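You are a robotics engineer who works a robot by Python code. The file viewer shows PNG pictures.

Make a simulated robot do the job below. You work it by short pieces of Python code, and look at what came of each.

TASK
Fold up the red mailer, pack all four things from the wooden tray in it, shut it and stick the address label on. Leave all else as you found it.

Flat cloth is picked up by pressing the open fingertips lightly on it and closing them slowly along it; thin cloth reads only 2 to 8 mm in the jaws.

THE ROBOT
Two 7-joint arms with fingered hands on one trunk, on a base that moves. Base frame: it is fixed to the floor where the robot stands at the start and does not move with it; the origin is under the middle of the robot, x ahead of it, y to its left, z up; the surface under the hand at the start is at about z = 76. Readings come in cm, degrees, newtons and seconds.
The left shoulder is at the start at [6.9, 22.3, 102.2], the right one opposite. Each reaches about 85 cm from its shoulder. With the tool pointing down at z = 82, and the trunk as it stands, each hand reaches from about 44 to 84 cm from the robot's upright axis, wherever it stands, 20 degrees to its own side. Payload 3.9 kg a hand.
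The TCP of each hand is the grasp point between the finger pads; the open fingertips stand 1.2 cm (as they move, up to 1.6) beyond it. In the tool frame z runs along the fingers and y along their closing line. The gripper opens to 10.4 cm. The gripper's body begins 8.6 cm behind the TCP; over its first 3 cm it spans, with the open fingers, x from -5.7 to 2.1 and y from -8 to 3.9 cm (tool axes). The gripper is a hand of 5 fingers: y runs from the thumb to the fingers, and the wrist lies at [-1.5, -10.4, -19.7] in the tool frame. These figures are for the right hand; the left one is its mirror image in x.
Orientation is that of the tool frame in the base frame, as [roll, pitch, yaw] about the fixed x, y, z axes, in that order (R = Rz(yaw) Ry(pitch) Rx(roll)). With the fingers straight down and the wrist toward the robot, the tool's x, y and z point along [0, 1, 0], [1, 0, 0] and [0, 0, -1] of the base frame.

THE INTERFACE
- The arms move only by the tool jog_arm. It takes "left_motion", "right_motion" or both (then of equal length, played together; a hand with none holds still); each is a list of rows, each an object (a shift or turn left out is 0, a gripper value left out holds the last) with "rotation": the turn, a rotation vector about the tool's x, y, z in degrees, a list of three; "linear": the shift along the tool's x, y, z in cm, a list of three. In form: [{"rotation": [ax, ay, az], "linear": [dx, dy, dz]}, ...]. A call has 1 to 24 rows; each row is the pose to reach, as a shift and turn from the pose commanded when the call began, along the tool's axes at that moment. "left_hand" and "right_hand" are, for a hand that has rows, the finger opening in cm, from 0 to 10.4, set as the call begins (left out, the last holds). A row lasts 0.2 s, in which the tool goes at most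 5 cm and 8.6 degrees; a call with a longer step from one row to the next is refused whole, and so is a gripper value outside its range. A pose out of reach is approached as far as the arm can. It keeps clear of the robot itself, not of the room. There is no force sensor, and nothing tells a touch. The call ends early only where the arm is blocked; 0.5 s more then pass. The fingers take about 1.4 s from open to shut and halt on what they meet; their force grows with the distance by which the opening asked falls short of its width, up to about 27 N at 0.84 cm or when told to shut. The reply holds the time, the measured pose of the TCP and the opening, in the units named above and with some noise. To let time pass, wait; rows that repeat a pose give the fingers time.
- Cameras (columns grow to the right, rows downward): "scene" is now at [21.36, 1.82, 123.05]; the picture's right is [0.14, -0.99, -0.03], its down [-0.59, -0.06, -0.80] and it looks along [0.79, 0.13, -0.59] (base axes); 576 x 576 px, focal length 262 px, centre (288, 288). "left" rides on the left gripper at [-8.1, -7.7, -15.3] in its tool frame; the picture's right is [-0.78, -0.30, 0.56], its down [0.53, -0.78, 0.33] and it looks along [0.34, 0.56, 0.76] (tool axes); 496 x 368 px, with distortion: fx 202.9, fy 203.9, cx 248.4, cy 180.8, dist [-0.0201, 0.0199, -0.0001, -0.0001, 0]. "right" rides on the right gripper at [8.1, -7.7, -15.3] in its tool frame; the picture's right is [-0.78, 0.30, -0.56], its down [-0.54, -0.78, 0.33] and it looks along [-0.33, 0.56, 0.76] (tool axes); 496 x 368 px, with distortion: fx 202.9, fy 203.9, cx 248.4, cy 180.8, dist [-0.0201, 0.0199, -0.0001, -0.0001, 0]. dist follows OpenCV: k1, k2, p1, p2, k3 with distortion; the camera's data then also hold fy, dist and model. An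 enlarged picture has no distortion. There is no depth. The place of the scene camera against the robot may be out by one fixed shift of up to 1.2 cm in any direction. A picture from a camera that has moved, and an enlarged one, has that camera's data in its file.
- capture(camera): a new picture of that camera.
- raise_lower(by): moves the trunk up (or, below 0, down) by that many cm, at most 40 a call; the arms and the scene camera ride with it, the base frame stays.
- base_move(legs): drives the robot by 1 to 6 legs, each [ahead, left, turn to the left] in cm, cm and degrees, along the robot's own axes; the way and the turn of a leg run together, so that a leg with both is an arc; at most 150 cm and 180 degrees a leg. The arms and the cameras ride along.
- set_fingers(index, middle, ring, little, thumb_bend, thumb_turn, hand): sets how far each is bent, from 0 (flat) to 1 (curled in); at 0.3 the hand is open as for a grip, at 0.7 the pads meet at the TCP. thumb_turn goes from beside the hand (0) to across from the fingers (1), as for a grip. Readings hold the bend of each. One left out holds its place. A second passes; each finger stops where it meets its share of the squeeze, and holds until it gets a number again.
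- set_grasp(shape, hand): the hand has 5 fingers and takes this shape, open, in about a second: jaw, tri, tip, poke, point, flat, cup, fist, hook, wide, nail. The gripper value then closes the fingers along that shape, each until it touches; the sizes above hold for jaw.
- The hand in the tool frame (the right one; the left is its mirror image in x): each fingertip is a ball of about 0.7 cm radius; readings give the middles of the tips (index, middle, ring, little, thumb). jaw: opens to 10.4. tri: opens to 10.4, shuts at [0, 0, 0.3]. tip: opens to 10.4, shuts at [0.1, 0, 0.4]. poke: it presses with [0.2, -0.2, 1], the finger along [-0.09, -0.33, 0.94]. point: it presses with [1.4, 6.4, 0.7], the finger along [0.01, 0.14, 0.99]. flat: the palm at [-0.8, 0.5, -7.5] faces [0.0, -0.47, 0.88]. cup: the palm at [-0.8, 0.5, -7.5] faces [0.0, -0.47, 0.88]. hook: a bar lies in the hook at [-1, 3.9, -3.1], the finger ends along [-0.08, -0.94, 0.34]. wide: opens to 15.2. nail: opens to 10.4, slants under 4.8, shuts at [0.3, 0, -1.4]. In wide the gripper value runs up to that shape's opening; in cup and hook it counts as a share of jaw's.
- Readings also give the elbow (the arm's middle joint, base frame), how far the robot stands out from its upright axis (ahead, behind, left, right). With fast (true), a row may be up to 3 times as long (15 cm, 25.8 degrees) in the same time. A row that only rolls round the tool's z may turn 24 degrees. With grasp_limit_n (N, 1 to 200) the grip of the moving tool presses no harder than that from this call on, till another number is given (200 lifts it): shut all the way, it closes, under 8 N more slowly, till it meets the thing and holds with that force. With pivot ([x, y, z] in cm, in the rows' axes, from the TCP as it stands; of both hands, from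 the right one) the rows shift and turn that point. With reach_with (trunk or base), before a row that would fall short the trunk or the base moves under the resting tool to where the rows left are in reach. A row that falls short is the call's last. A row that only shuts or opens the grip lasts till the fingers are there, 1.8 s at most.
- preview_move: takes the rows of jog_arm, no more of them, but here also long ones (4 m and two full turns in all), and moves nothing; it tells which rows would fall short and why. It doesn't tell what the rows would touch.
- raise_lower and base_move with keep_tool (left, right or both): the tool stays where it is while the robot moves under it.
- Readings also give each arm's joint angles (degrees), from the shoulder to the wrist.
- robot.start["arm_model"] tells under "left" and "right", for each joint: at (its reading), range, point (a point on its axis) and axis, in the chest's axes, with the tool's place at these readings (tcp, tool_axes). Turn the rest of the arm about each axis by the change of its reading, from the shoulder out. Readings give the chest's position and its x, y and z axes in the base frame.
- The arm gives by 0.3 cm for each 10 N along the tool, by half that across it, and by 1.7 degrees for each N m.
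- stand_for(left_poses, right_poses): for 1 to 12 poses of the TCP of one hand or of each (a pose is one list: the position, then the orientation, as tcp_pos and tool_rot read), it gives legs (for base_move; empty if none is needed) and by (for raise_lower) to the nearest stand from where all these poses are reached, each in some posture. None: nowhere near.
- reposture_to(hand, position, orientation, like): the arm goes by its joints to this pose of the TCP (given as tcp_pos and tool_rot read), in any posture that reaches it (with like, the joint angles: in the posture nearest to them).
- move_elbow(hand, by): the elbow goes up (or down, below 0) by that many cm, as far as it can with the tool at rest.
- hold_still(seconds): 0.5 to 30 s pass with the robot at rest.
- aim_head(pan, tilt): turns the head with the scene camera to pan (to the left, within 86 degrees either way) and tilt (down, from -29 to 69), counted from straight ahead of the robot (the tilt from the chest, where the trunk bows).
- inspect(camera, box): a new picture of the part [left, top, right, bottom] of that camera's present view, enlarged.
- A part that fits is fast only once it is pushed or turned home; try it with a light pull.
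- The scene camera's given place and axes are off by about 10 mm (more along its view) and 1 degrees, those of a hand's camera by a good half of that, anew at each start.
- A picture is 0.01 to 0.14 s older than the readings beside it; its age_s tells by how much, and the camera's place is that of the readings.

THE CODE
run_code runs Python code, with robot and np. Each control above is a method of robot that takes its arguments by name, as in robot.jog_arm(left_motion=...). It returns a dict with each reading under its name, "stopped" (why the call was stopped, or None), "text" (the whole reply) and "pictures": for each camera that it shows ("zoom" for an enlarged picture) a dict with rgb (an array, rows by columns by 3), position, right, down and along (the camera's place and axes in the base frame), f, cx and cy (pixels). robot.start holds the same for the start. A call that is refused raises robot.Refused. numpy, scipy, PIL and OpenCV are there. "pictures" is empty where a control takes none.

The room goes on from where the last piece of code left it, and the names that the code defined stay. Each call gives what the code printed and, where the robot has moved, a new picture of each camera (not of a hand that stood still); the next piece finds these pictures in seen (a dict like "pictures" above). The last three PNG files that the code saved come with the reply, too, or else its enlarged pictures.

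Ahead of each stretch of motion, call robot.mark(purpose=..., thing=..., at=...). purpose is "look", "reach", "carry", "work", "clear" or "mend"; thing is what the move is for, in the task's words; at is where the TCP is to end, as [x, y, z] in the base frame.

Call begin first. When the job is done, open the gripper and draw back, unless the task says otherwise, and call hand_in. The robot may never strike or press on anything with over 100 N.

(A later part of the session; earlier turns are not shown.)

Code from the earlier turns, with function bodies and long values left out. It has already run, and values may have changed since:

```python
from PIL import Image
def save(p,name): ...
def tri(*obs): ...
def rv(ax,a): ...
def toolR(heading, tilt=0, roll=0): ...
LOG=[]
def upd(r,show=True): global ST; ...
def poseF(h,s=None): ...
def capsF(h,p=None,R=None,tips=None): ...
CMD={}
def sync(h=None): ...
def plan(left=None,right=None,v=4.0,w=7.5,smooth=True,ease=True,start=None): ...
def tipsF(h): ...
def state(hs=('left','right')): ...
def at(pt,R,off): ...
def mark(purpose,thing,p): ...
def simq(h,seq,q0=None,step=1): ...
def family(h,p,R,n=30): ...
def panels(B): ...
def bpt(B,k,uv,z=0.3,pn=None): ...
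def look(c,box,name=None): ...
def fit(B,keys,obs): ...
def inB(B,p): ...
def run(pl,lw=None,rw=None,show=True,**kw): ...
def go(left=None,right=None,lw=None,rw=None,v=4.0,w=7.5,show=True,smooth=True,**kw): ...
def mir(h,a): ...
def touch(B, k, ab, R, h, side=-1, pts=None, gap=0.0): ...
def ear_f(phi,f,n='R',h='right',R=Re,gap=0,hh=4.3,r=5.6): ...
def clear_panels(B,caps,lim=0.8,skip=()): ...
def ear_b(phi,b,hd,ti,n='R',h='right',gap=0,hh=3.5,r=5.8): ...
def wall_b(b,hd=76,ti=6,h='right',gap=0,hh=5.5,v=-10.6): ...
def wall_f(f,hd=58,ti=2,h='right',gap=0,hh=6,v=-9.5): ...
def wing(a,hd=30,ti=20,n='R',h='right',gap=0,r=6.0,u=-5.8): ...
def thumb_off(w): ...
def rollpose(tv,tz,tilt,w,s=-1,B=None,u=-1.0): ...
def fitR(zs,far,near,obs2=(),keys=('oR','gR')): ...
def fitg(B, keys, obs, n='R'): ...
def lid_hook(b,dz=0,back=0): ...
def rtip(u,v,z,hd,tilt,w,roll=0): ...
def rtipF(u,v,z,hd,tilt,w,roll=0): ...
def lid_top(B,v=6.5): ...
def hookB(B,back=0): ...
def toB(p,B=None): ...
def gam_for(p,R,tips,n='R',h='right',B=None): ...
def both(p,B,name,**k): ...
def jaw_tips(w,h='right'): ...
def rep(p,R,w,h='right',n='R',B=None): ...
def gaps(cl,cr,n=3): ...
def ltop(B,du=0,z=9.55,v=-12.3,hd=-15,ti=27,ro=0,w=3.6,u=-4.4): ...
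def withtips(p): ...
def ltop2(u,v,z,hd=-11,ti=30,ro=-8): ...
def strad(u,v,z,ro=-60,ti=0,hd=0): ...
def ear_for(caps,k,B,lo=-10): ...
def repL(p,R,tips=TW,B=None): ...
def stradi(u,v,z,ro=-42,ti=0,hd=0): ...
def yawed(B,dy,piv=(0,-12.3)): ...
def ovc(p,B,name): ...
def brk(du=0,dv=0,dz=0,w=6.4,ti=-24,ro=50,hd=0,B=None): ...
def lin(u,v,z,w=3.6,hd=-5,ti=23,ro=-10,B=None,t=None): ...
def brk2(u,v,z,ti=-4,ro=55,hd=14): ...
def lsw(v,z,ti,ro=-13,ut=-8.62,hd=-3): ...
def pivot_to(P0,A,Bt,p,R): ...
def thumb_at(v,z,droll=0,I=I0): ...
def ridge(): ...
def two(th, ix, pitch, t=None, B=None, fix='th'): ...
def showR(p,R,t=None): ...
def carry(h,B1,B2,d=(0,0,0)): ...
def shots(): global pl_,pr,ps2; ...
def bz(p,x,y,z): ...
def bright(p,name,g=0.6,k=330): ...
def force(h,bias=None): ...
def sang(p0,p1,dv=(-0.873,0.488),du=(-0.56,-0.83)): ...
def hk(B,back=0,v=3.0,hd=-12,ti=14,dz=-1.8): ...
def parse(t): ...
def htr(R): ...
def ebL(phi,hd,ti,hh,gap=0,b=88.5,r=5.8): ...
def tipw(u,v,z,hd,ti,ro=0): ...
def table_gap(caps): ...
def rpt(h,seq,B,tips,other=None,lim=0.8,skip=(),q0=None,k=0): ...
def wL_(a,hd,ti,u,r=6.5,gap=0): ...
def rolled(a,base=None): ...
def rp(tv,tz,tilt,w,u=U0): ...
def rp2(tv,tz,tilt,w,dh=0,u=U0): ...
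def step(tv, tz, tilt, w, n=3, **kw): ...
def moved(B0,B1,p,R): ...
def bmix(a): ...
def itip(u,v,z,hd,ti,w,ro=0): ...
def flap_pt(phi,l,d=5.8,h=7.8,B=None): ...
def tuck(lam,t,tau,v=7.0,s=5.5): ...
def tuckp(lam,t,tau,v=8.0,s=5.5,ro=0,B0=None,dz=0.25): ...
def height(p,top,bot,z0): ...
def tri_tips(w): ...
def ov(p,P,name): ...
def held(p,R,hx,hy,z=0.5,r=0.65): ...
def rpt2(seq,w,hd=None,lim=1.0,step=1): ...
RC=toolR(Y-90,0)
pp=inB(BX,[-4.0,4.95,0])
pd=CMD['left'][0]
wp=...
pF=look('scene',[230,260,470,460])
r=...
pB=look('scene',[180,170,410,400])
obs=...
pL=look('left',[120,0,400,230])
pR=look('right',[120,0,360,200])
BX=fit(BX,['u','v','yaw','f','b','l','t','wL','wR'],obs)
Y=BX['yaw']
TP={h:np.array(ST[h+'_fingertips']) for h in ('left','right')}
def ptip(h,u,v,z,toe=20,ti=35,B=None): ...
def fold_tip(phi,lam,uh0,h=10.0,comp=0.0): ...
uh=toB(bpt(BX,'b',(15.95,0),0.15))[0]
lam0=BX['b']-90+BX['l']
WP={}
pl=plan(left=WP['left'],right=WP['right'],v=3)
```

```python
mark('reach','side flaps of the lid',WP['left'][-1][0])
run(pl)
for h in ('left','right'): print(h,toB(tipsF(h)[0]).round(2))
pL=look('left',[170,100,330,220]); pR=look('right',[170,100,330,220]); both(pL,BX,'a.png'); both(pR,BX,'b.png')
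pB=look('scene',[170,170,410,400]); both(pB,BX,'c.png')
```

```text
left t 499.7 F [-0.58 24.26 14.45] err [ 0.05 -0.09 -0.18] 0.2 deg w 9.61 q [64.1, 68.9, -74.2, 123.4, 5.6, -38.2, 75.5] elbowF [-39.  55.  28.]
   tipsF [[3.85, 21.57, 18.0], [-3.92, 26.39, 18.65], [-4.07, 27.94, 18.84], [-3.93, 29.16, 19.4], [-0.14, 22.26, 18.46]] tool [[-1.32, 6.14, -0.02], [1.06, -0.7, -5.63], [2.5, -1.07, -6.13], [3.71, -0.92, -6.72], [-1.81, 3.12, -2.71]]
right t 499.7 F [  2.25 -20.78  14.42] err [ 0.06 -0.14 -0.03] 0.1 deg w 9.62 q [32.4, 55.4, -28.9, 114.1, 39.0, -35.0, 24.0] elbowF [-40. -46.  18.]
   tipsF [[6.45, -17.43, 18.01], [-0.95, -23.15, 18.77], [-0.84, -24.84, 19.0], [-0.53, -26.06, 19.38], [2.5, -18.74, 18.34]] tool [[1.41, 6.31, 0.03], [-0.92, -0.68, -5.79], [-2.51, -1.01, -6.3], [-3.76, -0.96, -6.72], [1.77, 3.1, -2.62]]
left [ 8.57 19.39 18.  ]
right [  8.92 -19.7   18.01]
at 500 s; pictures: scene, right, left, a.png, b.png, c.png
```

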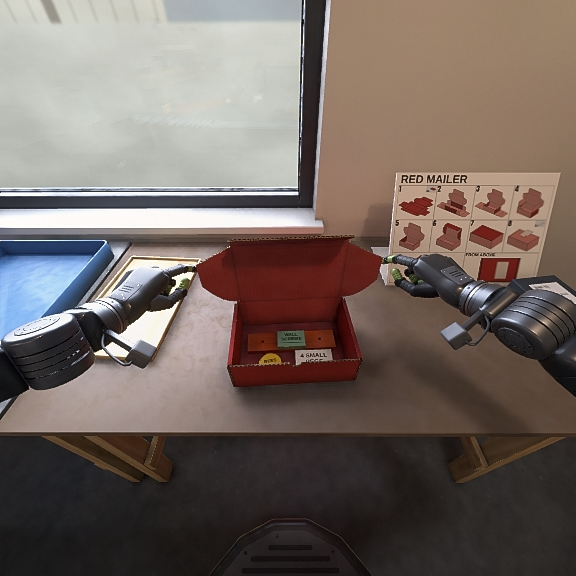

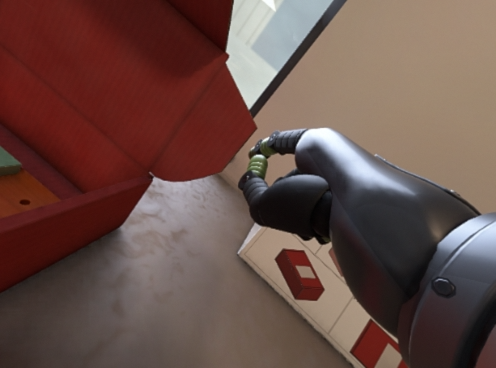

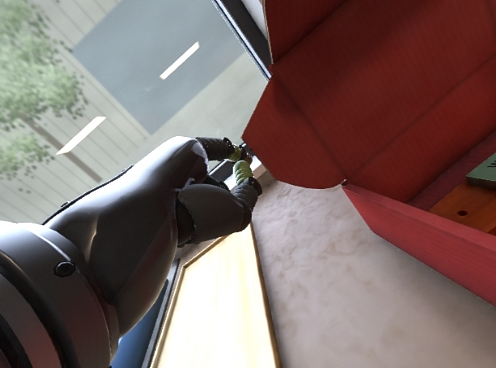

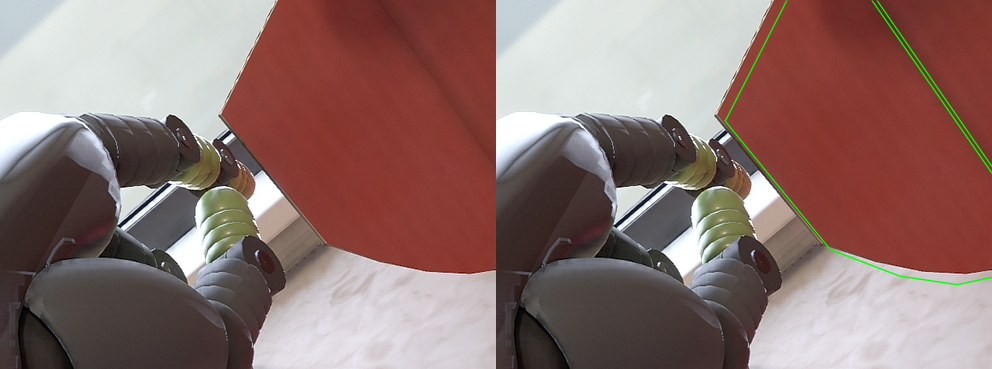

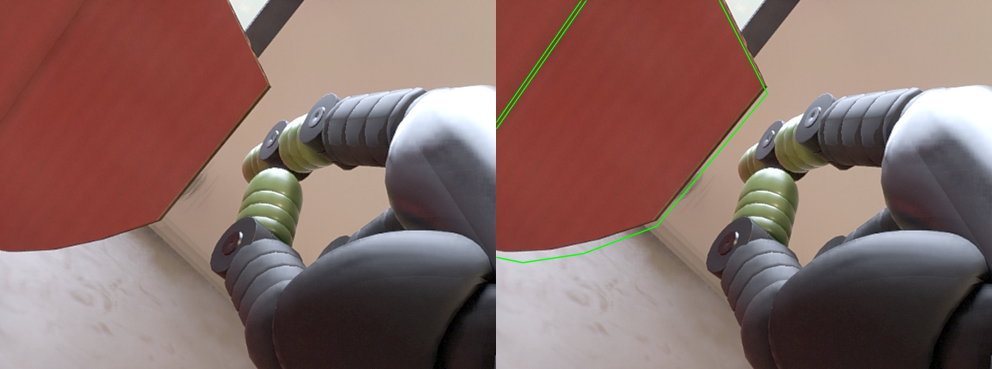

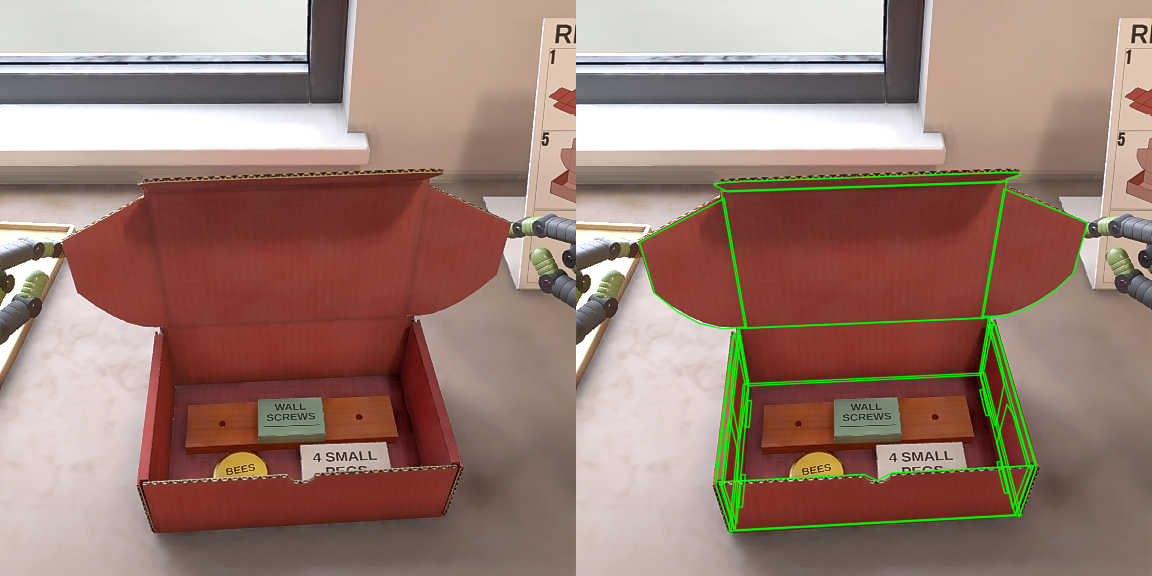

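```python
for nm,o in [('Lup',[(pL,220,116),(pB,62,241)]),('Llo',[(pL,326,246),(pB,77,290)]),('Rup',[(pR,270,87),(pB,511,222)]),('Rlo',[(pR,160,221),(pB,497,273)])]:
    X,e=tri(*o); print(nm,toB(X).round(2),e)
sq=[(17,-2,0.0),(30,-2,0.5),(45,-1,0.6),(60,0,0.65),(75,0,0.7),(93,1,0.75)]
for a in sq: print(a,np.round(fold_tip(a[0],a[1],8.4,comp=a[2]),2))
```

```text
Lup [ 6.71 18.31 20.6 ] [0.09, 0.09]
Llo [ 6.86 18.36 15.03] [0.02, 0.02]
Rup [  7.12 -18.26  20.47] [0.01, 0.01]
Rlo [  6.86 -18.3   15.04] [0.01, 0.01]
(17, -2, 0.0) [ 8.23 18.56 18.16]
(30, -2, 0.5) [ 6.74 17.41 18.21]
(45, -1, 0.6) [ 5.07 16.16 18.21]
(60, 0, 0.65) [ 3.75 14.62 18.15]
(75, 0, 0.7) [ 3.02 13.02 18.15]
(93, 1, 0.75) [ 2.39 11.2  18.05]
at 500 s; pictures: none, as the robot has not moved
```

```python
T1=[(8.5,18.3,18.15),(8.2,17.5,18.15),(7.2,16.8,18.15),(5.7,16.0,18.15)]
W1={h:[ptip(h,*t) for t in T1] for h in ('left','right')}
mark('work','side flaps of the lid',ptip('left',2.4,11.2,18.05)[0])
go(left=W1['left'],right=W1['right'],v=0.8,show=False)
for h in ('left','right'): print(h,toB(tipsF(h)[0]).round(2),ST[h+'_fingertips'][0])
B2=dict(BX,wL=45,wR=45,l=3)
pL=look('left',[170,100,370,250]); pR=look('right',[130,100,330,250]); both(pL,B2,'a.png'); both(pR,B2,'b.png')
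pB=look('scene',[170,170,410,400]); both(pB,B2,'c.png')
```

```text
left [ 5.64 15.99 18.24] [-1.41, 6.19, -0.02]
right [  5.63 -15.86  18.02] [1.41, 6.31, 0.03]
at 502 s; pictures: scene, right, left, a.png, b.png, c.png
```

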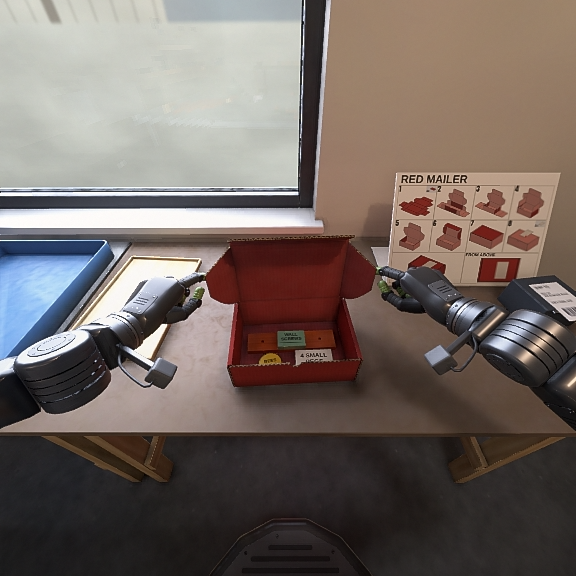

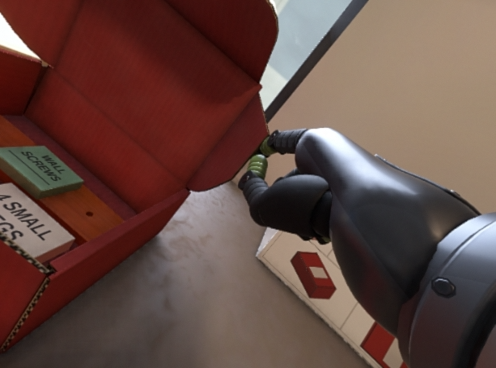

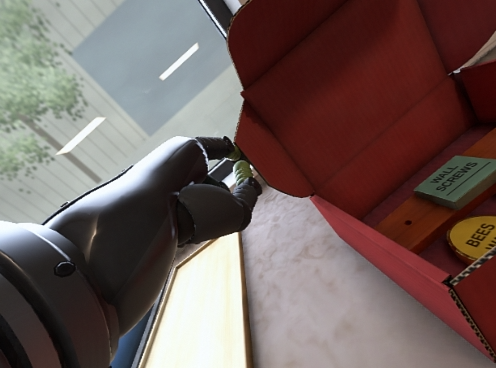

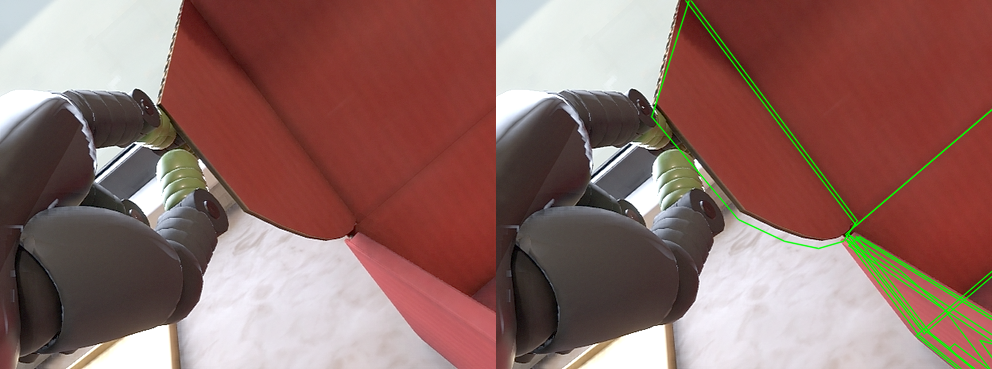

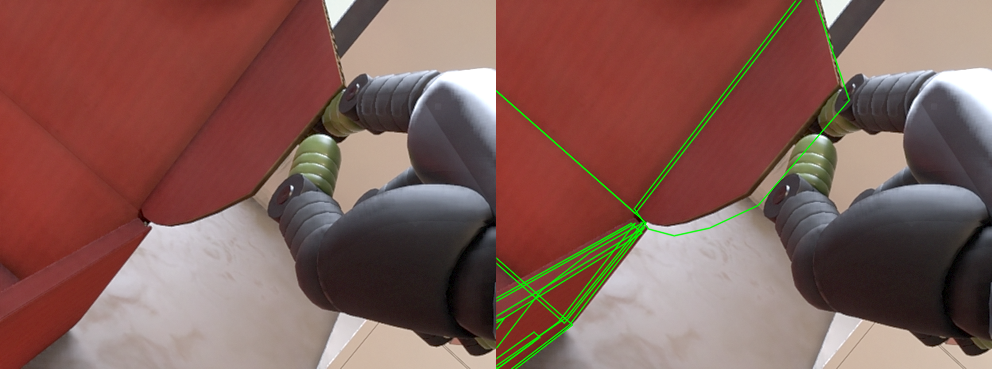

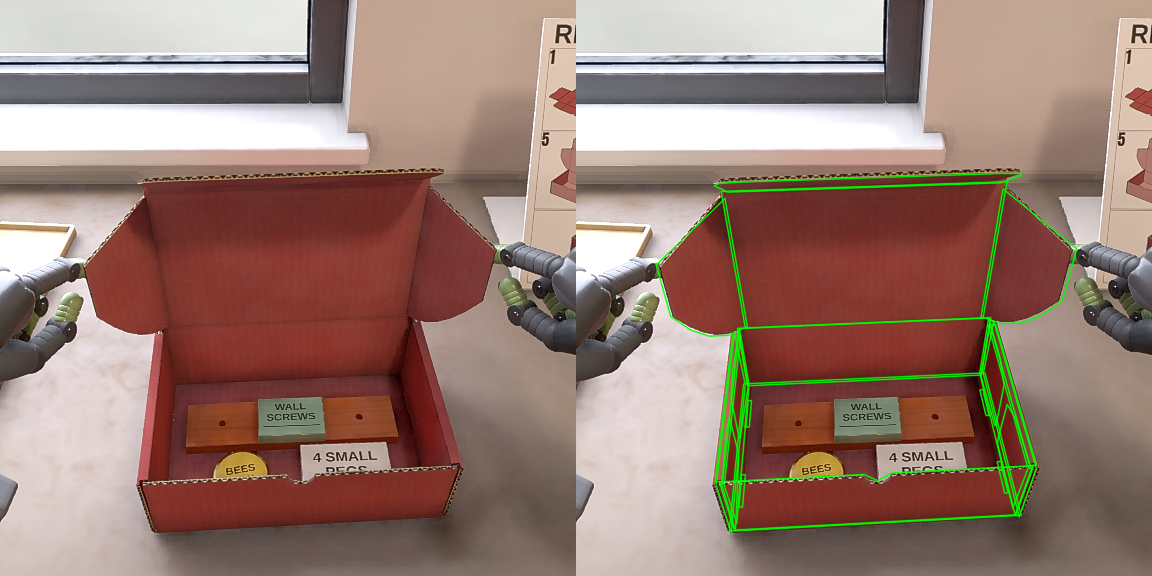

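```python
T2=[(4.5,15.0,18.15),(3.5,13.7,18.15),(2.9,12.6,18.1),(2.5,11.65,18.05)]
W2={h:[ptip(h,*t) for t in T2] for h in ('left','right')}
go(left=W2['left'],right=W2['right'],v=1.0,show=False)
for h in ('left','right'): print(h,toB(tipsF(h)[0]).round(2),ST[h+'_fingertips'][0])
B2=dict(BX,wL=93,wR=93,l=4)
pL=look('left',[170,100,430,295]); pR=look('right',[70,100,330,295]); both(pL,B2,'a.png'); both(pR,B2,'b.png')
pB=look('scene',[170,170,410,400]); both(pB,B2,'c.png')
```

```text
left [ 2.49 11.64 18.21] [-1.44, 6.4, -0.09]
right [  2.42 -11.56  18.  ] [1.41, 6.31, 0.03]
at 504 s; pictures: scene, right, left, a.png, b.png, c.png
```

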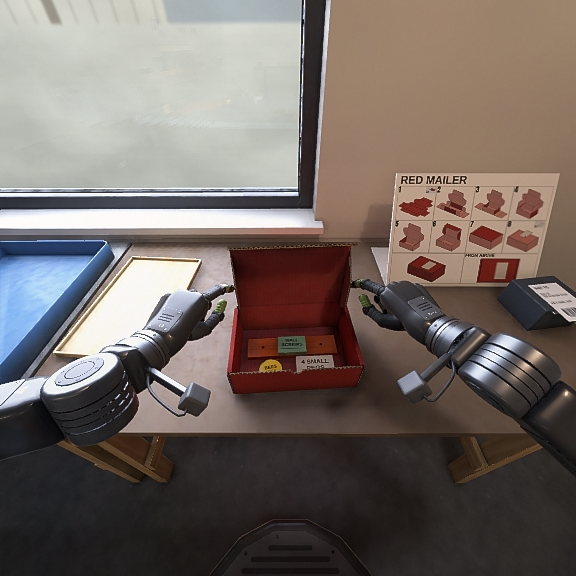

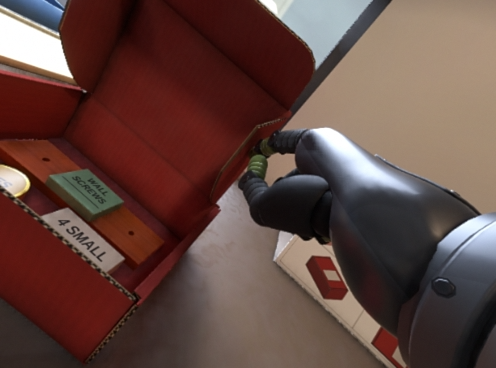

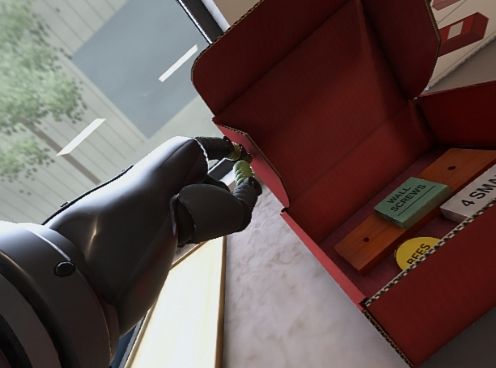

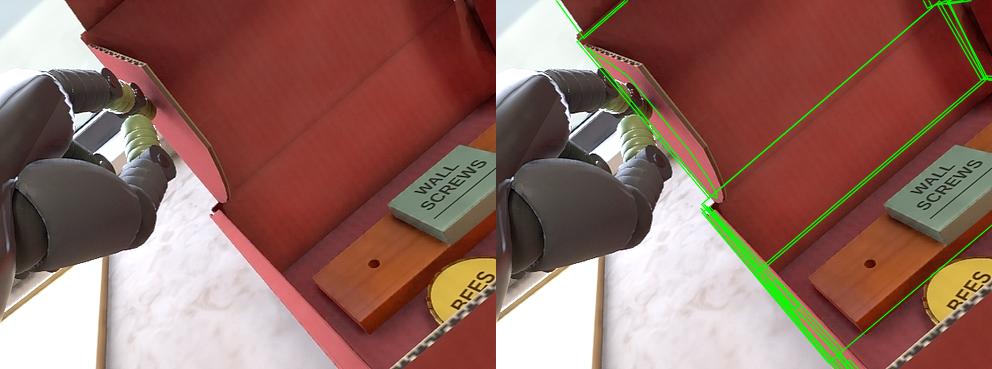

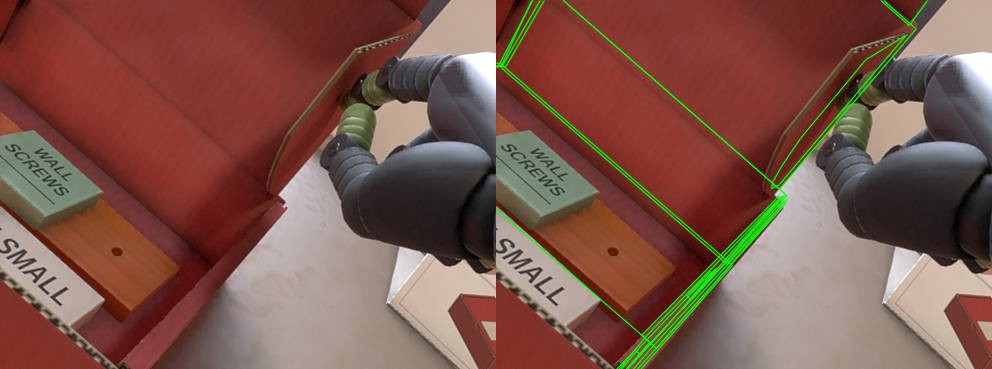

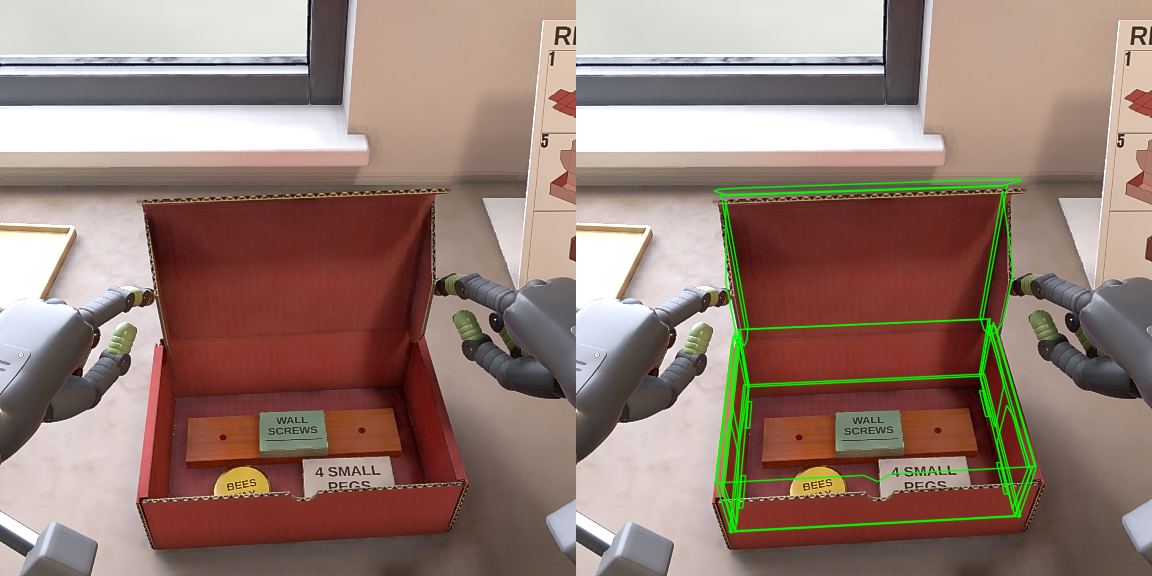

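```python
obs=[(pB,'oL',(-8,12.65,0.15),(153,548)),(pB,'oL',(-8,20.65,0.15),(138,499)),(pB,'f',(-16.05,12.25,0.15),(143,499)),(pB,'f',(-16.05,-12.25,0.15),(462,485)),(pB,'oR',(-8,-12.65,0.15),(450,532)),(pB,'base',(7.8,-11.75),(405,386)),(pB,'base',(7.8,11.75),(175,396)),
(pL,'wL',(28.1,18.6,0.15),(146,66)),(pL,'wL',(22.6,18.6,0.15),(207,144)),(pR,'wR',(28.1,-18.6,0.15),(354,51)),(pR,'wR',(22.6,-18.6,0.15),(287,134)),(pL,'l',(31.3,11.5),(82,33)),(pR,'l',(31.3,-11.5),(417,22)),(pB,'t',(38.9,0),(293,196)),(pL,'b',(15.95,12.25),(219,204)),(pR,'b',(15.95,-12.25),(281,198))]
BX=fit(dict(BX,wL=97,wR=97),['u','v','yaw','f','b','l','t','wL','wR'],obs); Y=BX['yaw']
for h,n in (('left','L'),('right','R')):
    Ti=np.linalg.inv(panels(BX)['w'+n][0]); print(h,toB(tipsF(h)[0]).round(2),(Ti@np.r_[tipsF(h)[0],1])[:3].round(2))
both(pB,BX,'c.png')
```

```text
fit {'u': -4.92, 'v': 1.56, 'yaw': 3.08, 'f': 89.72, 'b': 86.15, 'l': 2.47, 't': 53.95, 'wL': 99.32, 'wR': 100.4} res [0.05 0.13 0.08 0.07 0.12 0.14 0.12 0.03 0.2  0.1  0.03 0.4  0.38 0.29
 0.49 0.37]
left [ 3.78 11.74 18.21] [25.91 16.23 -0.99]
right [  3.8  -11.46  18.  ] [ 25.7  -16.23  -0.8 ]
at 504 s; pictures: c.png
```

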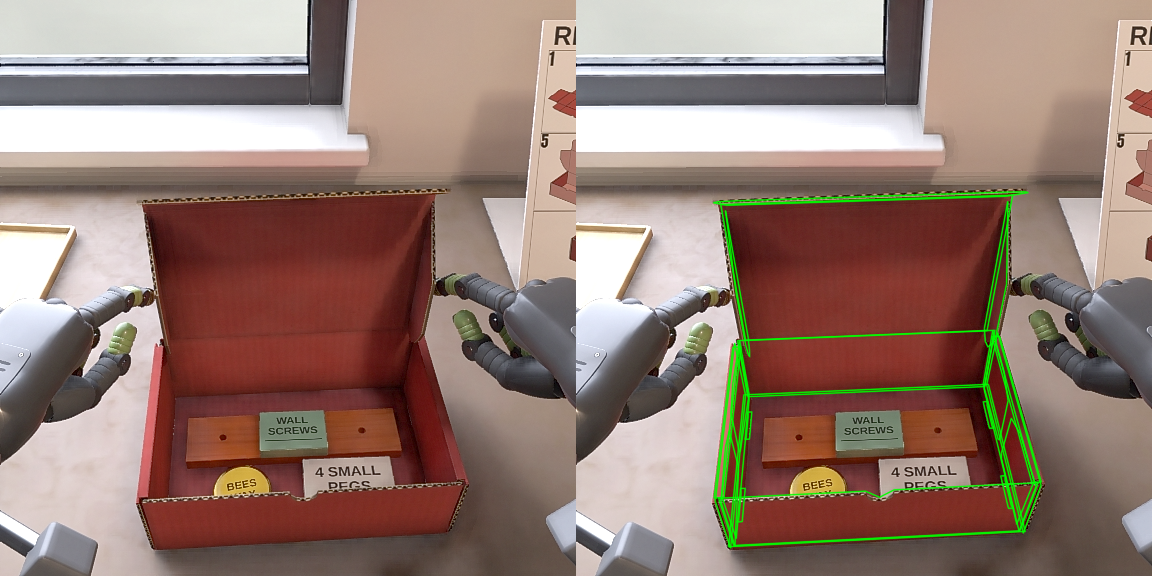

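```python
def arc(lam,v=11.8,h=9.85,d=4.85,uh=8.1):
    L=np.radians(lam); return (uh-(h*np.sin(L)+d*np.cos(L)),v,8.15+h*np.cos(L)-d*np.sin(L))
T3=[(3.1,11.7,17.55),(2.1,11.75,16.8),(1.0,11.8,15.8),(0.1,11.8,14.7)]
print([np.round(arc(a),1) for a in (5,12,20,27)])
W3={h:[ptip(h,*t) for t in T3] for h in ('left','right')}
mark('work','lid of the red mailer',ptip('left',*arc(46))[0])
go(left=W3['left'],right=W3['right'],v=0.9,show=False)
for h in ('left','right'): print(h,toB(tipsF(h)[0]).round(2),ST[h+'_fingertips'][0])
B2=dict(BX,b=90,l=26,wL=96,wR=96)
pL=look('left',[170,80,430,275]); pR=look('right',[70,80,330,275]); both(pL,B2,'a.png'); both(pR,B2,'b.png')
pB=look('scene',[170,190,410,420]); both(pB,B2,'c.png')
```

```text
[array([ 2.4, 11.8, 17.5]), array([ 1.3, 11.8, 16.8]), array([ 0.2, 11.8, 15.7]), array([-0.7, 11.8, 14.7])]
left [ 0.02 11.63 14.94] [-1.35, 6.31, 0.0]
right [ 1.000e-02 -1.165e+01  1.489e+01] [1.41, 6.26, -0.02]
at 507 s; pictures: scene, right, left, a.png, b.png, c.png
```

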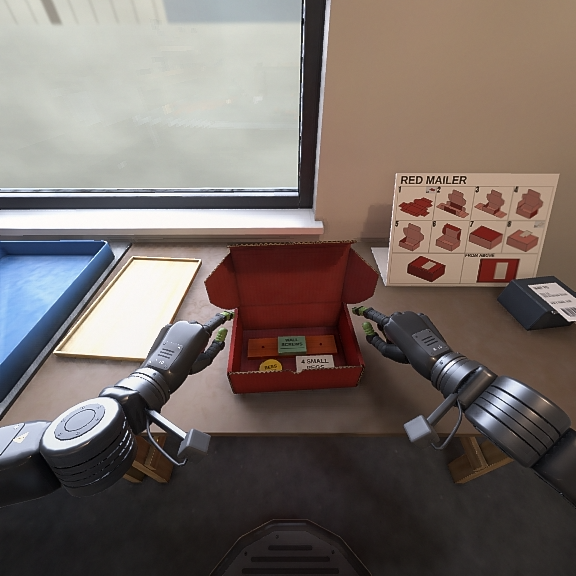

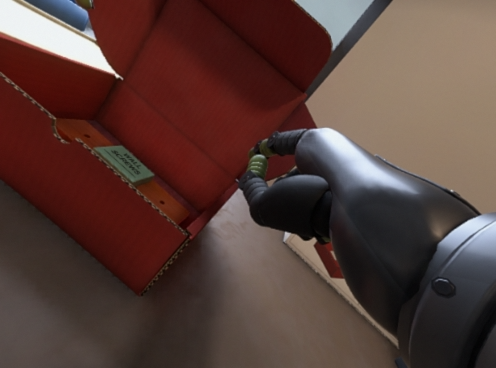

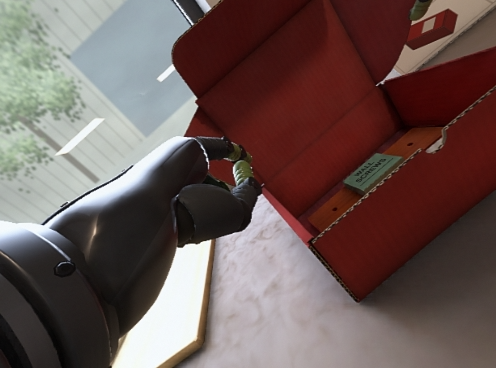

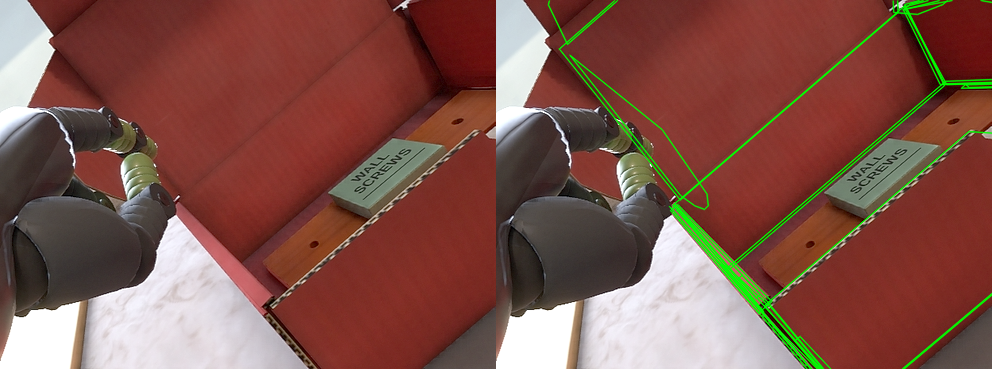

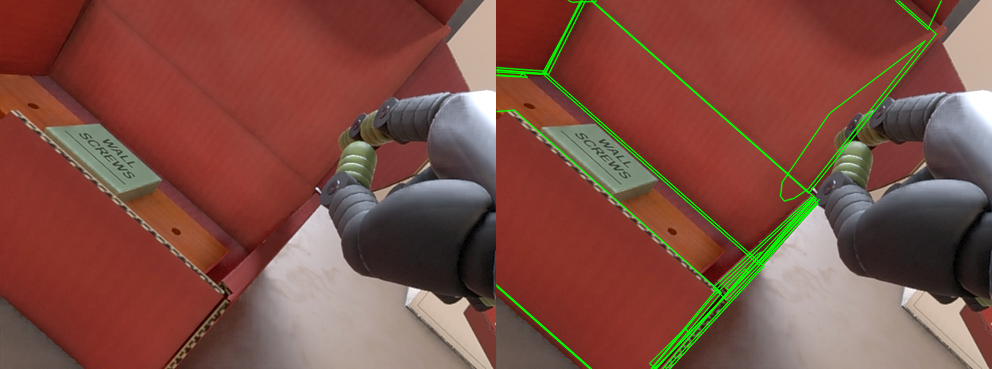

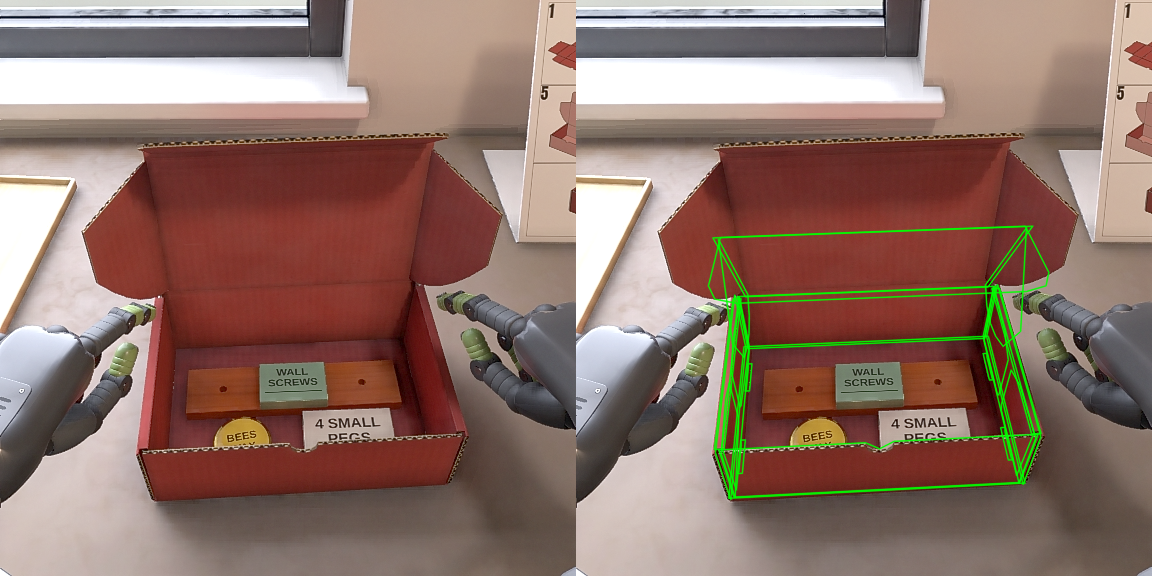

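```python
obs=[(pB,'oL',(-8,12.65,0.15),(154,500)),(pB,'oL',(-8,20.65,0.15),(139,451)),(pB,'f',(-16.05,12.25,0.15),(144,451)),(pB,'f',(-16.05,-12.25,0.15),(462,437)),(pB,'oR',(-8,-12.65,0.15),(450,484)),(pB,'base',(7.8,-11.75),(405,339)),(pB,'base',(7.8,11.75),(176,349)),
(pB,'wL',(28.1,18.6),(83,231)),(pB,'wL',(22.6,18.6),(99,280)),(pB,'wR',(28.1,-18.6),(501,213)),(pB,'wR',(22.6,-18.6),(487,264)),(pL,'l',(31.3,11.5),(49,41)),(pR,'l',(31.3,-11.5),(448,28)),(pB,'t',(38.9,0),(293,141)),(pB,'b',(15.95,12.25),(162,293)),(pB,'b',(15.95,-12.25),(419,282))]
BX=fit(dict(BX,wL=48,wR=48,l=0),['u','v','yaw','f','b','l','t','wL','wR'],obs); Y=BX['yaw']
lam0=BX['b']-90+BX['l']; uh=toB(bpt(BX,'b',(15.95,0),0.15))[0]
def lidpt(h,d,v,lam,uh_):
    L=np.radians(lam); return np.array([uh_-(h*np.sin(L)+d*np.cos(L)),v,8.15+h*np.cos(L)-d*np.sin(L)])
WJ=10.3
def corner(hn,h,d,v,lam,uh_,toe=78,ti=46,ro=0,B=None):
    B=B or BX; s=1 if hn=='left' else -1
    R=rv([0,0,1],B['yaw'])@rv([0,1,0],-(lam+ro))@toolR(-s*toe,ti)
    return at(inB(B,lidpt(h,d,s*v,lam,uh_)),R,[0,-5.98,0.22])
JT={h:np.array([mir(h,a) for a in ([0.6,5.95,0.3],[-1.1,5.95,0.4],[-2.8,6,0.05],[-4.3,5.7,-1.85],[0,-5.98,0.22])]) for h in ('left','right')}
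for toe,ti,hh in [(78,46,10.0),(78,46,10.5),(70,48,10.0)]:
  for lam in (0,42):
    B=dict(BX,b=88,l=lam+2,wL=93,wR=93)
    for hn in ('left','right'):
        p,R=corner(hn,hh,5.3,11.95,lam,8.2,toe,ti); c=capsF(hn,p,R,JT[hn]); o=family(hn,p,R); b=max(o,key=lambda x:x[2]) if o else None
        Ti=np.linalg.inv(panels(B)['t'][0])
        print(toe,ti,hh,lam,hn,p.round(1),clear_panels(B,c,1.2),(Ti@np.r_[p+R@JT[hn][0],1])[:3].round(1),None if b is None else (b[1].round(0),round(b[2]),b[0].round(0)))
```

```text
fit {'u': -4.98, 'v': 1.54, 'yaw': 3.28, 'f': 89.9, 'b': 85.8, 'l': 0.61, 't': 55.01, 'wL': 49.57, 'wR': 49.32} res [0.1  0.19 0.11 0.11 0.09 0.16 0.12 0.13 0.2  0.08 0.16 0.19 0.39 0.25
 0.08 0.09]
78 46 10.0 0 left [-1.7  9.8 22.6] {'t': (-0.7, 6), 'wL': (-0.2, 17)} [36.5  3.7 -0.1] (array([ 45.,  29., -20.,  94., 104., -63., -49.]), 50, array([-31.,  40.,  14.]))
78 46 10.0 0 right [-0.8 -6.3 22.6] {'t': (-0.7, 6), 'wR': (-0.2, 17)} [36.5 -3.7 -0.1] (array([ 52.,  32., -26.,  85., 115., -67., -58.]), 48, array([-29., -37.,  17.]))
78 46 10.0 42 left [-10.2   9.3  15.9] {'t': (-0.7, 6), 'wL': (-0.2, 17)} [36.6  3.7 -0.1] (array([  19.,   40.,  -21.,  115.,  118.,  -42., -107.]), 29, array([-43.,  45.,  11.]))
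78 46 10.0 42 right [-9.3 -6.8 15.9] {'t': (-0.7, 6), 'wR': (-0.2, 17)} [36.6 -3.7 -0.1] (array([  19.,   19.,   -0.,  107.,  105.,  -74., -101.]), 37, array([-42., -31.,   5.]))
78 46 10.5 0 left [-1.7  9.8 23.1] {'t': (-0.3, 6), 'wL': (-0.2, 17)} [36.8  3.7 -0.5] (array([ 45.,  27., -17.,  94., 101., -65., -47.]), 50, array([-31.,  39.,  14.]))
78 46 10.5 0 right [-0.8 -6.3 23.1] {'t': (-0.3, 6), 'wR': (-0.2, 17)} [36.8 -3.7 -0.5] (array([ 51.,  30., -23.,  85., 112., -69., -56.]), 46, array([-29., -36.,  16.]))
78 46 10.5 42 left [-10.6   9.3  16.3] {'t': (-0.3, 6), 'wL': (-0.2, 17)} [36.8  3.7 -0.5] (array([ 14.,   9.,   4., 116.,  93., -75., -96.]), 28, array([-44.,  30.,   3.]))
78 46 10.5 42 right [-9.6 -6.8 16.3] {'t': (-0.3, 6), 'wR': (-0.2, 17)} [36.8 -3.7 -0.5] (array([ 19.,  16.,   3., 108., 103., -77., -99.]), 36, array([-42., -29.,   5.]))
70 48 10.0 0 left [-1.3 10.1 22.7] {'t': (0.1, 6), 'wL': (-0.2, 17)} [35.9  4.2 -0.9] (array([ 40.,  28., -16., 100.,  95., -57., -43.]), 44, array([-33.,  40.,  12.]))
70 48 10.0 0 right [-0.3 -6.5 22.7] {'t': (0.1, 6), 'wR': (-0.2, 17)} [35.9 -4.2 -0.9] (array([ 46.,  32., -22.,  92., 108., -59., -52.]), 52, array([-31., -37.,  15.]))
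70 48 10.0 42 left [-10.    9.6  16.3] {'t': (0.1, 6), 'wL': (-0.2, 17)} [35.9  4.2 -0.9] (array([  10.,   12.,    2.,  115.,  100.,  -63., -101.]), 29, array([-47.,  31.,   3.]))
70 48 10.0 42 right [-9.  -7.  16.3] {'t': (0.1, 6), 'wR': (-0.2, 17)} [35.9 -4.2 -0.9] (array([  15.,   16.,    2.,  108.,  108.,  -69., -104.]), 36, array([-44., -29.,   4.]))
at 507 s; pictures: none, as the robot has not moved
```

```python
def cq(hn,phi,gap=0,lam=None,hh=10.3,uh_=None,ro=0):
    a=np.radians(phi); return corner(hn,hh,5.4*np.sin(a)-0.85*np.cos(a),11.4+5.4*np.cos(a)+0.85*np.sin(a)+gap,lam0 if lam is None else lam,uh if uh_ is None else uh_,70,48,ro)
WA={}
for hn in ('left','right'):
    s=1 if hn=='left' else -1; p0,R0=CMD[hn]
    a=cq(hn,49.5,gap=7.5); 
    WA[hn]=[(inB(BX,[-1.5,s*21.0,17.5]),toolR(Y-s*45,42)),(a[0]+[-0.5,0,0.3],a[1]),cq(hn,49.5,gap=3.5),cq(hn,49.5,gap=0.7)]
pl=plan(left=WA['left'],right=WA['right'],v=3)
for hn in WA: rpt(hn,pl[hn],BX,JT[hn],k=4,lim=1.0); print()
print([clear_panels(BX,capsF(h,*CMD[h],JT[h]),3) for h in WA],[table_gap(capsF(h,*CMD[h],JT[h])) for h in WA])
```

```text
[-9.8 17.4 12. ] [-8.2 18.   8.4] [ 53.  66. -76. 138. -12. -51.  82.] 0.0 {} tab (7.6, 17) 
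[-9.5 19.6 13.6] [-7.5 20.5  9.8] [ 55.  74. -75. 136. -11. -36.  84.] 0.01 {} tab (9.0, 17) 
[-8.9 21.4 15.2] [-6.4 22.6 11.3] [ 56.  80. -73. 132. -12. -20.  87.] 0.01 {} tab (10.5, 17) 
[-8.  22.3 16.9] [-5.1 23.9 12.7] [ 57.  81. -71. 127. -12.  -7.  88.] 0.01 {} tab (12.0, 17) 
[-6.8 22.4 18.6] [-3.5 24.1 14.4] [ 67.  80. -77. 121. -10.   5.  88.] 0.01 {} tab (13.6, 17) 
[-4.8 22.3 20.3] [-1.1 24.  16. ] [ 77.  77. -83. 113. -12.  15.  93.] 0.02 {} tab (15.2, 17) 
[-2.6 22.1 21.8] [ 1.3 23.8 17.5] [ 80.  72. -84. 104. -12.  24.  95.] 0.0 {} tab (16.7, 17) 
[-0.4 21.7 23.1] [ 3.9 23.4 18.7] [ 82.  66. -83.  94. -12.  35.  95.] 0.0 {} tab (17.9, 17) 
[ 0.9 20.6 23.4] [ 5.4 22.3 18.9] [ 83.  62. -82.  87. -11.  41.  95.] 0.0 {} tab (18.1, 17) 
[ 1.3 17.9 23.2] [ 5.6 19.6 18.7] [ 83.  59. -83.  89. -12.  38.  95.] 0.0 {} tab (17.9, 17) 
[ 1.5 15.8 23.2] [ 5.7 17.5 18.7] [ 83.  57. -83.  90. -12.  34.  96.] 0.0 {} tab (17.9, 17) 
[ 1.5 14.6 23.2] [ 5.6 16.3 18.7] [ 83.  56. -84.  91. -13.  33.  96.] 0.02 {'wL': (0.4, 17)} tab (17.9, 17) 

[ -8.3 -14.9  11.9] [ -8.6 -18.    8.2] [ 12.  53. -23. 133.  19. -38.  35.] 0.0 {} tab (7.4, 17) 
[ -7.8 -16.9  13.5] [ -7.9 -20.5   9.7] [ 14.  64. -24. 129.  32. -25.  32.] 0.0 {} tab (8.9, 17) 
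[ -6.9 -18.6  15.2] [ -6.7 -22.6  11.2] [ 30.  76. -40. 124.  51.  -9.  21.] 0.0 {} tab (10.4, 17) 
[ -5.8 -19.4  16.8] [ -5.2 -23.8  12.7] [ 104.   79. -120.  117.   45.   10.   35.] 0.01 {} tab (11.9, 17) 
[ -4.3 -19.5  18.5] [ -3.4 -24.2  14.3] [ 118.   73. -134.  110.   33.   21.   52.] 0.0 {} tab (13.5, 17) 
[ -2.2 -19.2  20.2] [ -1.  -24.2  15.9] [ 121.   67. -137.  101.   30.   31.   59.] 0.02 {} tab (15.2, 17) 
[ -0.1 -18.8  21.8] [  1.5 -24.1  17.4] [ 120.   61. -137.   92.   29.   40.   63.] 0.0 {} tab (16.6, 17) 
[  2.1 -18.1  23.1] [  4.  -23.6  18.6] [ 117.   54. -136.   81.   30.   51.   67.] 0.0 {} tab (17.9, 17) 
[  3.  -16.7  23.4] [  5.3 -22.3  18.9] [ 114.   49. -135.   74.   30.   58.   68.] 0.0 {} tab (18.1, 17) 
[  3.1 -14.   23.2] [  5.6 -19.6  18.7] [ 114.   47. -133.   77.   32.   54.   67.] 0.0 {} tab (17.9, 17) 
[  3.1 -11.9  23.2] [  5.7 -17.5  18.7] [ 114.   46. -132.   78.   33.   51.   66.] 0.0 {} tab (17.9, 17) 
[  3.  -10.7  23.2] [  5.6 -16.3  18.7] [ 113.   45. -132.   80.   33.   49.   65.] 0.0 {'wR': (0.4, 17)} tab (17.9, 17) 

[{'oL': (2.8, 17), 'wL': (1.1, 12)}, {'wR': (1.5, 12)}] [(6.8, 17), (6.6, 17)]
at 507 s; pictures: none, as the robot has not moved
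```

```python
state()
for hn in WA:
    o=family(hn,*CMD[hn])
    for zt in (4,9,14):
        b=min(o,key=lambda x:abs(x[0][2]-zt)); S=simq(hn,pl[hn],q0=b[1]); print(hn,b[0].round(0),b[1].round(0),round(b[2]),'min|j6|',max(q[5] for q,e,el in S).round(0),'end',S[-1][0].round(0),S[-1][2].round(0))
```

```text
left t 506.6 F [-10.09  15.94  11.31] err [-0.22 -0.14  0.14] 0.3 deg w 9.61 q [52.4, 60.6, -77.3, 139.4, -12.5, -61.1, 81.2] elbowF [-37.  52.  23.]
   tipsF [[-5.53, 13.17, 14.94], [-13.43, 18.06, 15.51], [-13.58, 19.61, 15.7], [-13.44, 20.83, 16.26], [-9.65, 13.93, 15.32]] tool [[-1.35, 6.31, 0.0], [1.06, -0.7, -5.63], [2.5, -1.07, -6.13], [3.71, -0.92, -6.72], [-1.81, 3.12, -2.71]]
right t 506.6 F [ -8.43 -13.39  11.29] err [0.03 0.15 0.29] 0.3 deg w 0.0 q [11.9, 47.8, -24.1, 134.8, 13.1, -45.2, 36.1] elbowF [-46. -44.  13.]
   tipsF [[-4.28, -10.07, 14.89], [-11.62, -15.77, 15.64], [-11.51, -17.45, 15.87], [-11.19, -18.68, 16.24], [-8.17, -11.36, 15.21]] tool [[1.41, 6.26, -0.02], [-0.92, -0.68, -5.79], [-2.51, -1.01, -6.3], [-3.76, -0.96, -6.72], [1.77, 3.1, -2.62]]
left [-50.  35.   4.] [  3.  20. -13. 138.   9. -58.  13.] 6 min|j6| -28.0 end [ 48.  38. -25.  91. 111. -54. -49.] [-32.  44.  17.]
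left [-46.  45.  10.] [ 12.  40. -28. 138.   0. -56.  40.] 6 min|j6| 45.0 end [ 113.   51. -127.   91.   34.   36.   62.] [-30.  49.  40.]
left [-43.  49.  14.] [ 22.  50. -42. 138.  -5. -56.  56.] 6 min|j6| 42.0 end [ 104.   54. -114.   91.   19.   33.   73.] [-30.  50.  37.]
right [-47.  -9.   4.] [  8. -20.  18. 134.  29. -77. -43.] 3 min|j6| -81.0 end [ 52.   2.  19.  80.  73. -99. -53.] [-26. -22.  14.]
right [-48. -40.   9.] [  7.  38. -16. 134.  19. -48.  22.] 10 min|j6| -15.0 end [ 57.  39. -34.  80. 124. -59. -60.] [-29. -40.  20.]
right [-46. -45.  14.] [ 14.  51. -28. 134.  10. -44.  41.] 10 min|j6| 57.0 end [ 111.   46. -127.   80.   29.   48.   68.] [-27. -43.  40.]
at 507 s; pictures: none, as the robot has not moved
```

```python
p=look('scene',[170,190,410,420]); both(p,BX,'a.png')
r=robot.capture(camera='scene'); Image.fromarray(r['pictures']['scene']['rgb']).resize((1152,1152)).save('b.png')
state(['left','right'])
print(lam0,uh)
for h in WA: print(h,[(p.round(1)) for p,R in WA[h]])
```

```text
left t 506.6 F [-10.09  15.94  11.31] err [-0.22 -0.14  0.14] 0.3 deg w 9.61 q [52.4, 60.6, -77.3, 139.4, -12.5, -61.1, 81.2] elbowF [-37.  52.  23.]
   tipsF [[-5.53, 13.17, 14.94], [-13.43, 18.06, 15.51], [-13.58, 19.61, 15.7], [-13.44, 20.83, 16.26], [-9.65, 13.93, 15.32]] tool [[-1.35, 6.31, 0.0], [1.06, -0.7, -5.63], [2.5, -1.07, -6.13], [3.71, -0.92, -6.72], [-1.81, 3.12, -2.71]]
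right t 506.6 F [ -8.43 -13.39  11.29] err [0.03 0.15 0.29] 0.3 deg w 0.0 q [11.9, 47.8, -24.1, 134.8, 13.1, -45.2, 36.1] elbowF [-46. -44.  13.]
   tipsF [[-4.28, -10.07, 14.89], [-11.62, -15.77, 15.64], [-11.51, -17.45, 15.87], [-11.19, -18.68, 16.24], [-8.17, -11.36, 15.21]] tool [[1.41, 6.26, -0.02], [-0.92, -0.68, -5.79], [-2.51, -1.01, -6.3], [-3.76, -0.96, -6.72], [1.77, 3.1, -2.62]]
-3.590000000000003 8.535905577021053
left [array([-7.7, 22.4, 17.5]), array([ 0.6, 21.4, 23.5]), array([ 1.4, 17.4, 23.2]), array([ 1.5, 14.6, 23.2])]
right [array([ -5.3, -19.5,  17.5]), array([  2.9, -17.5,  23.5]), array([  3.1, -13.5,  23.2]), array([  3. , -10.7,  23.2])]
at 507 s; pictures: a.png, b.png
```

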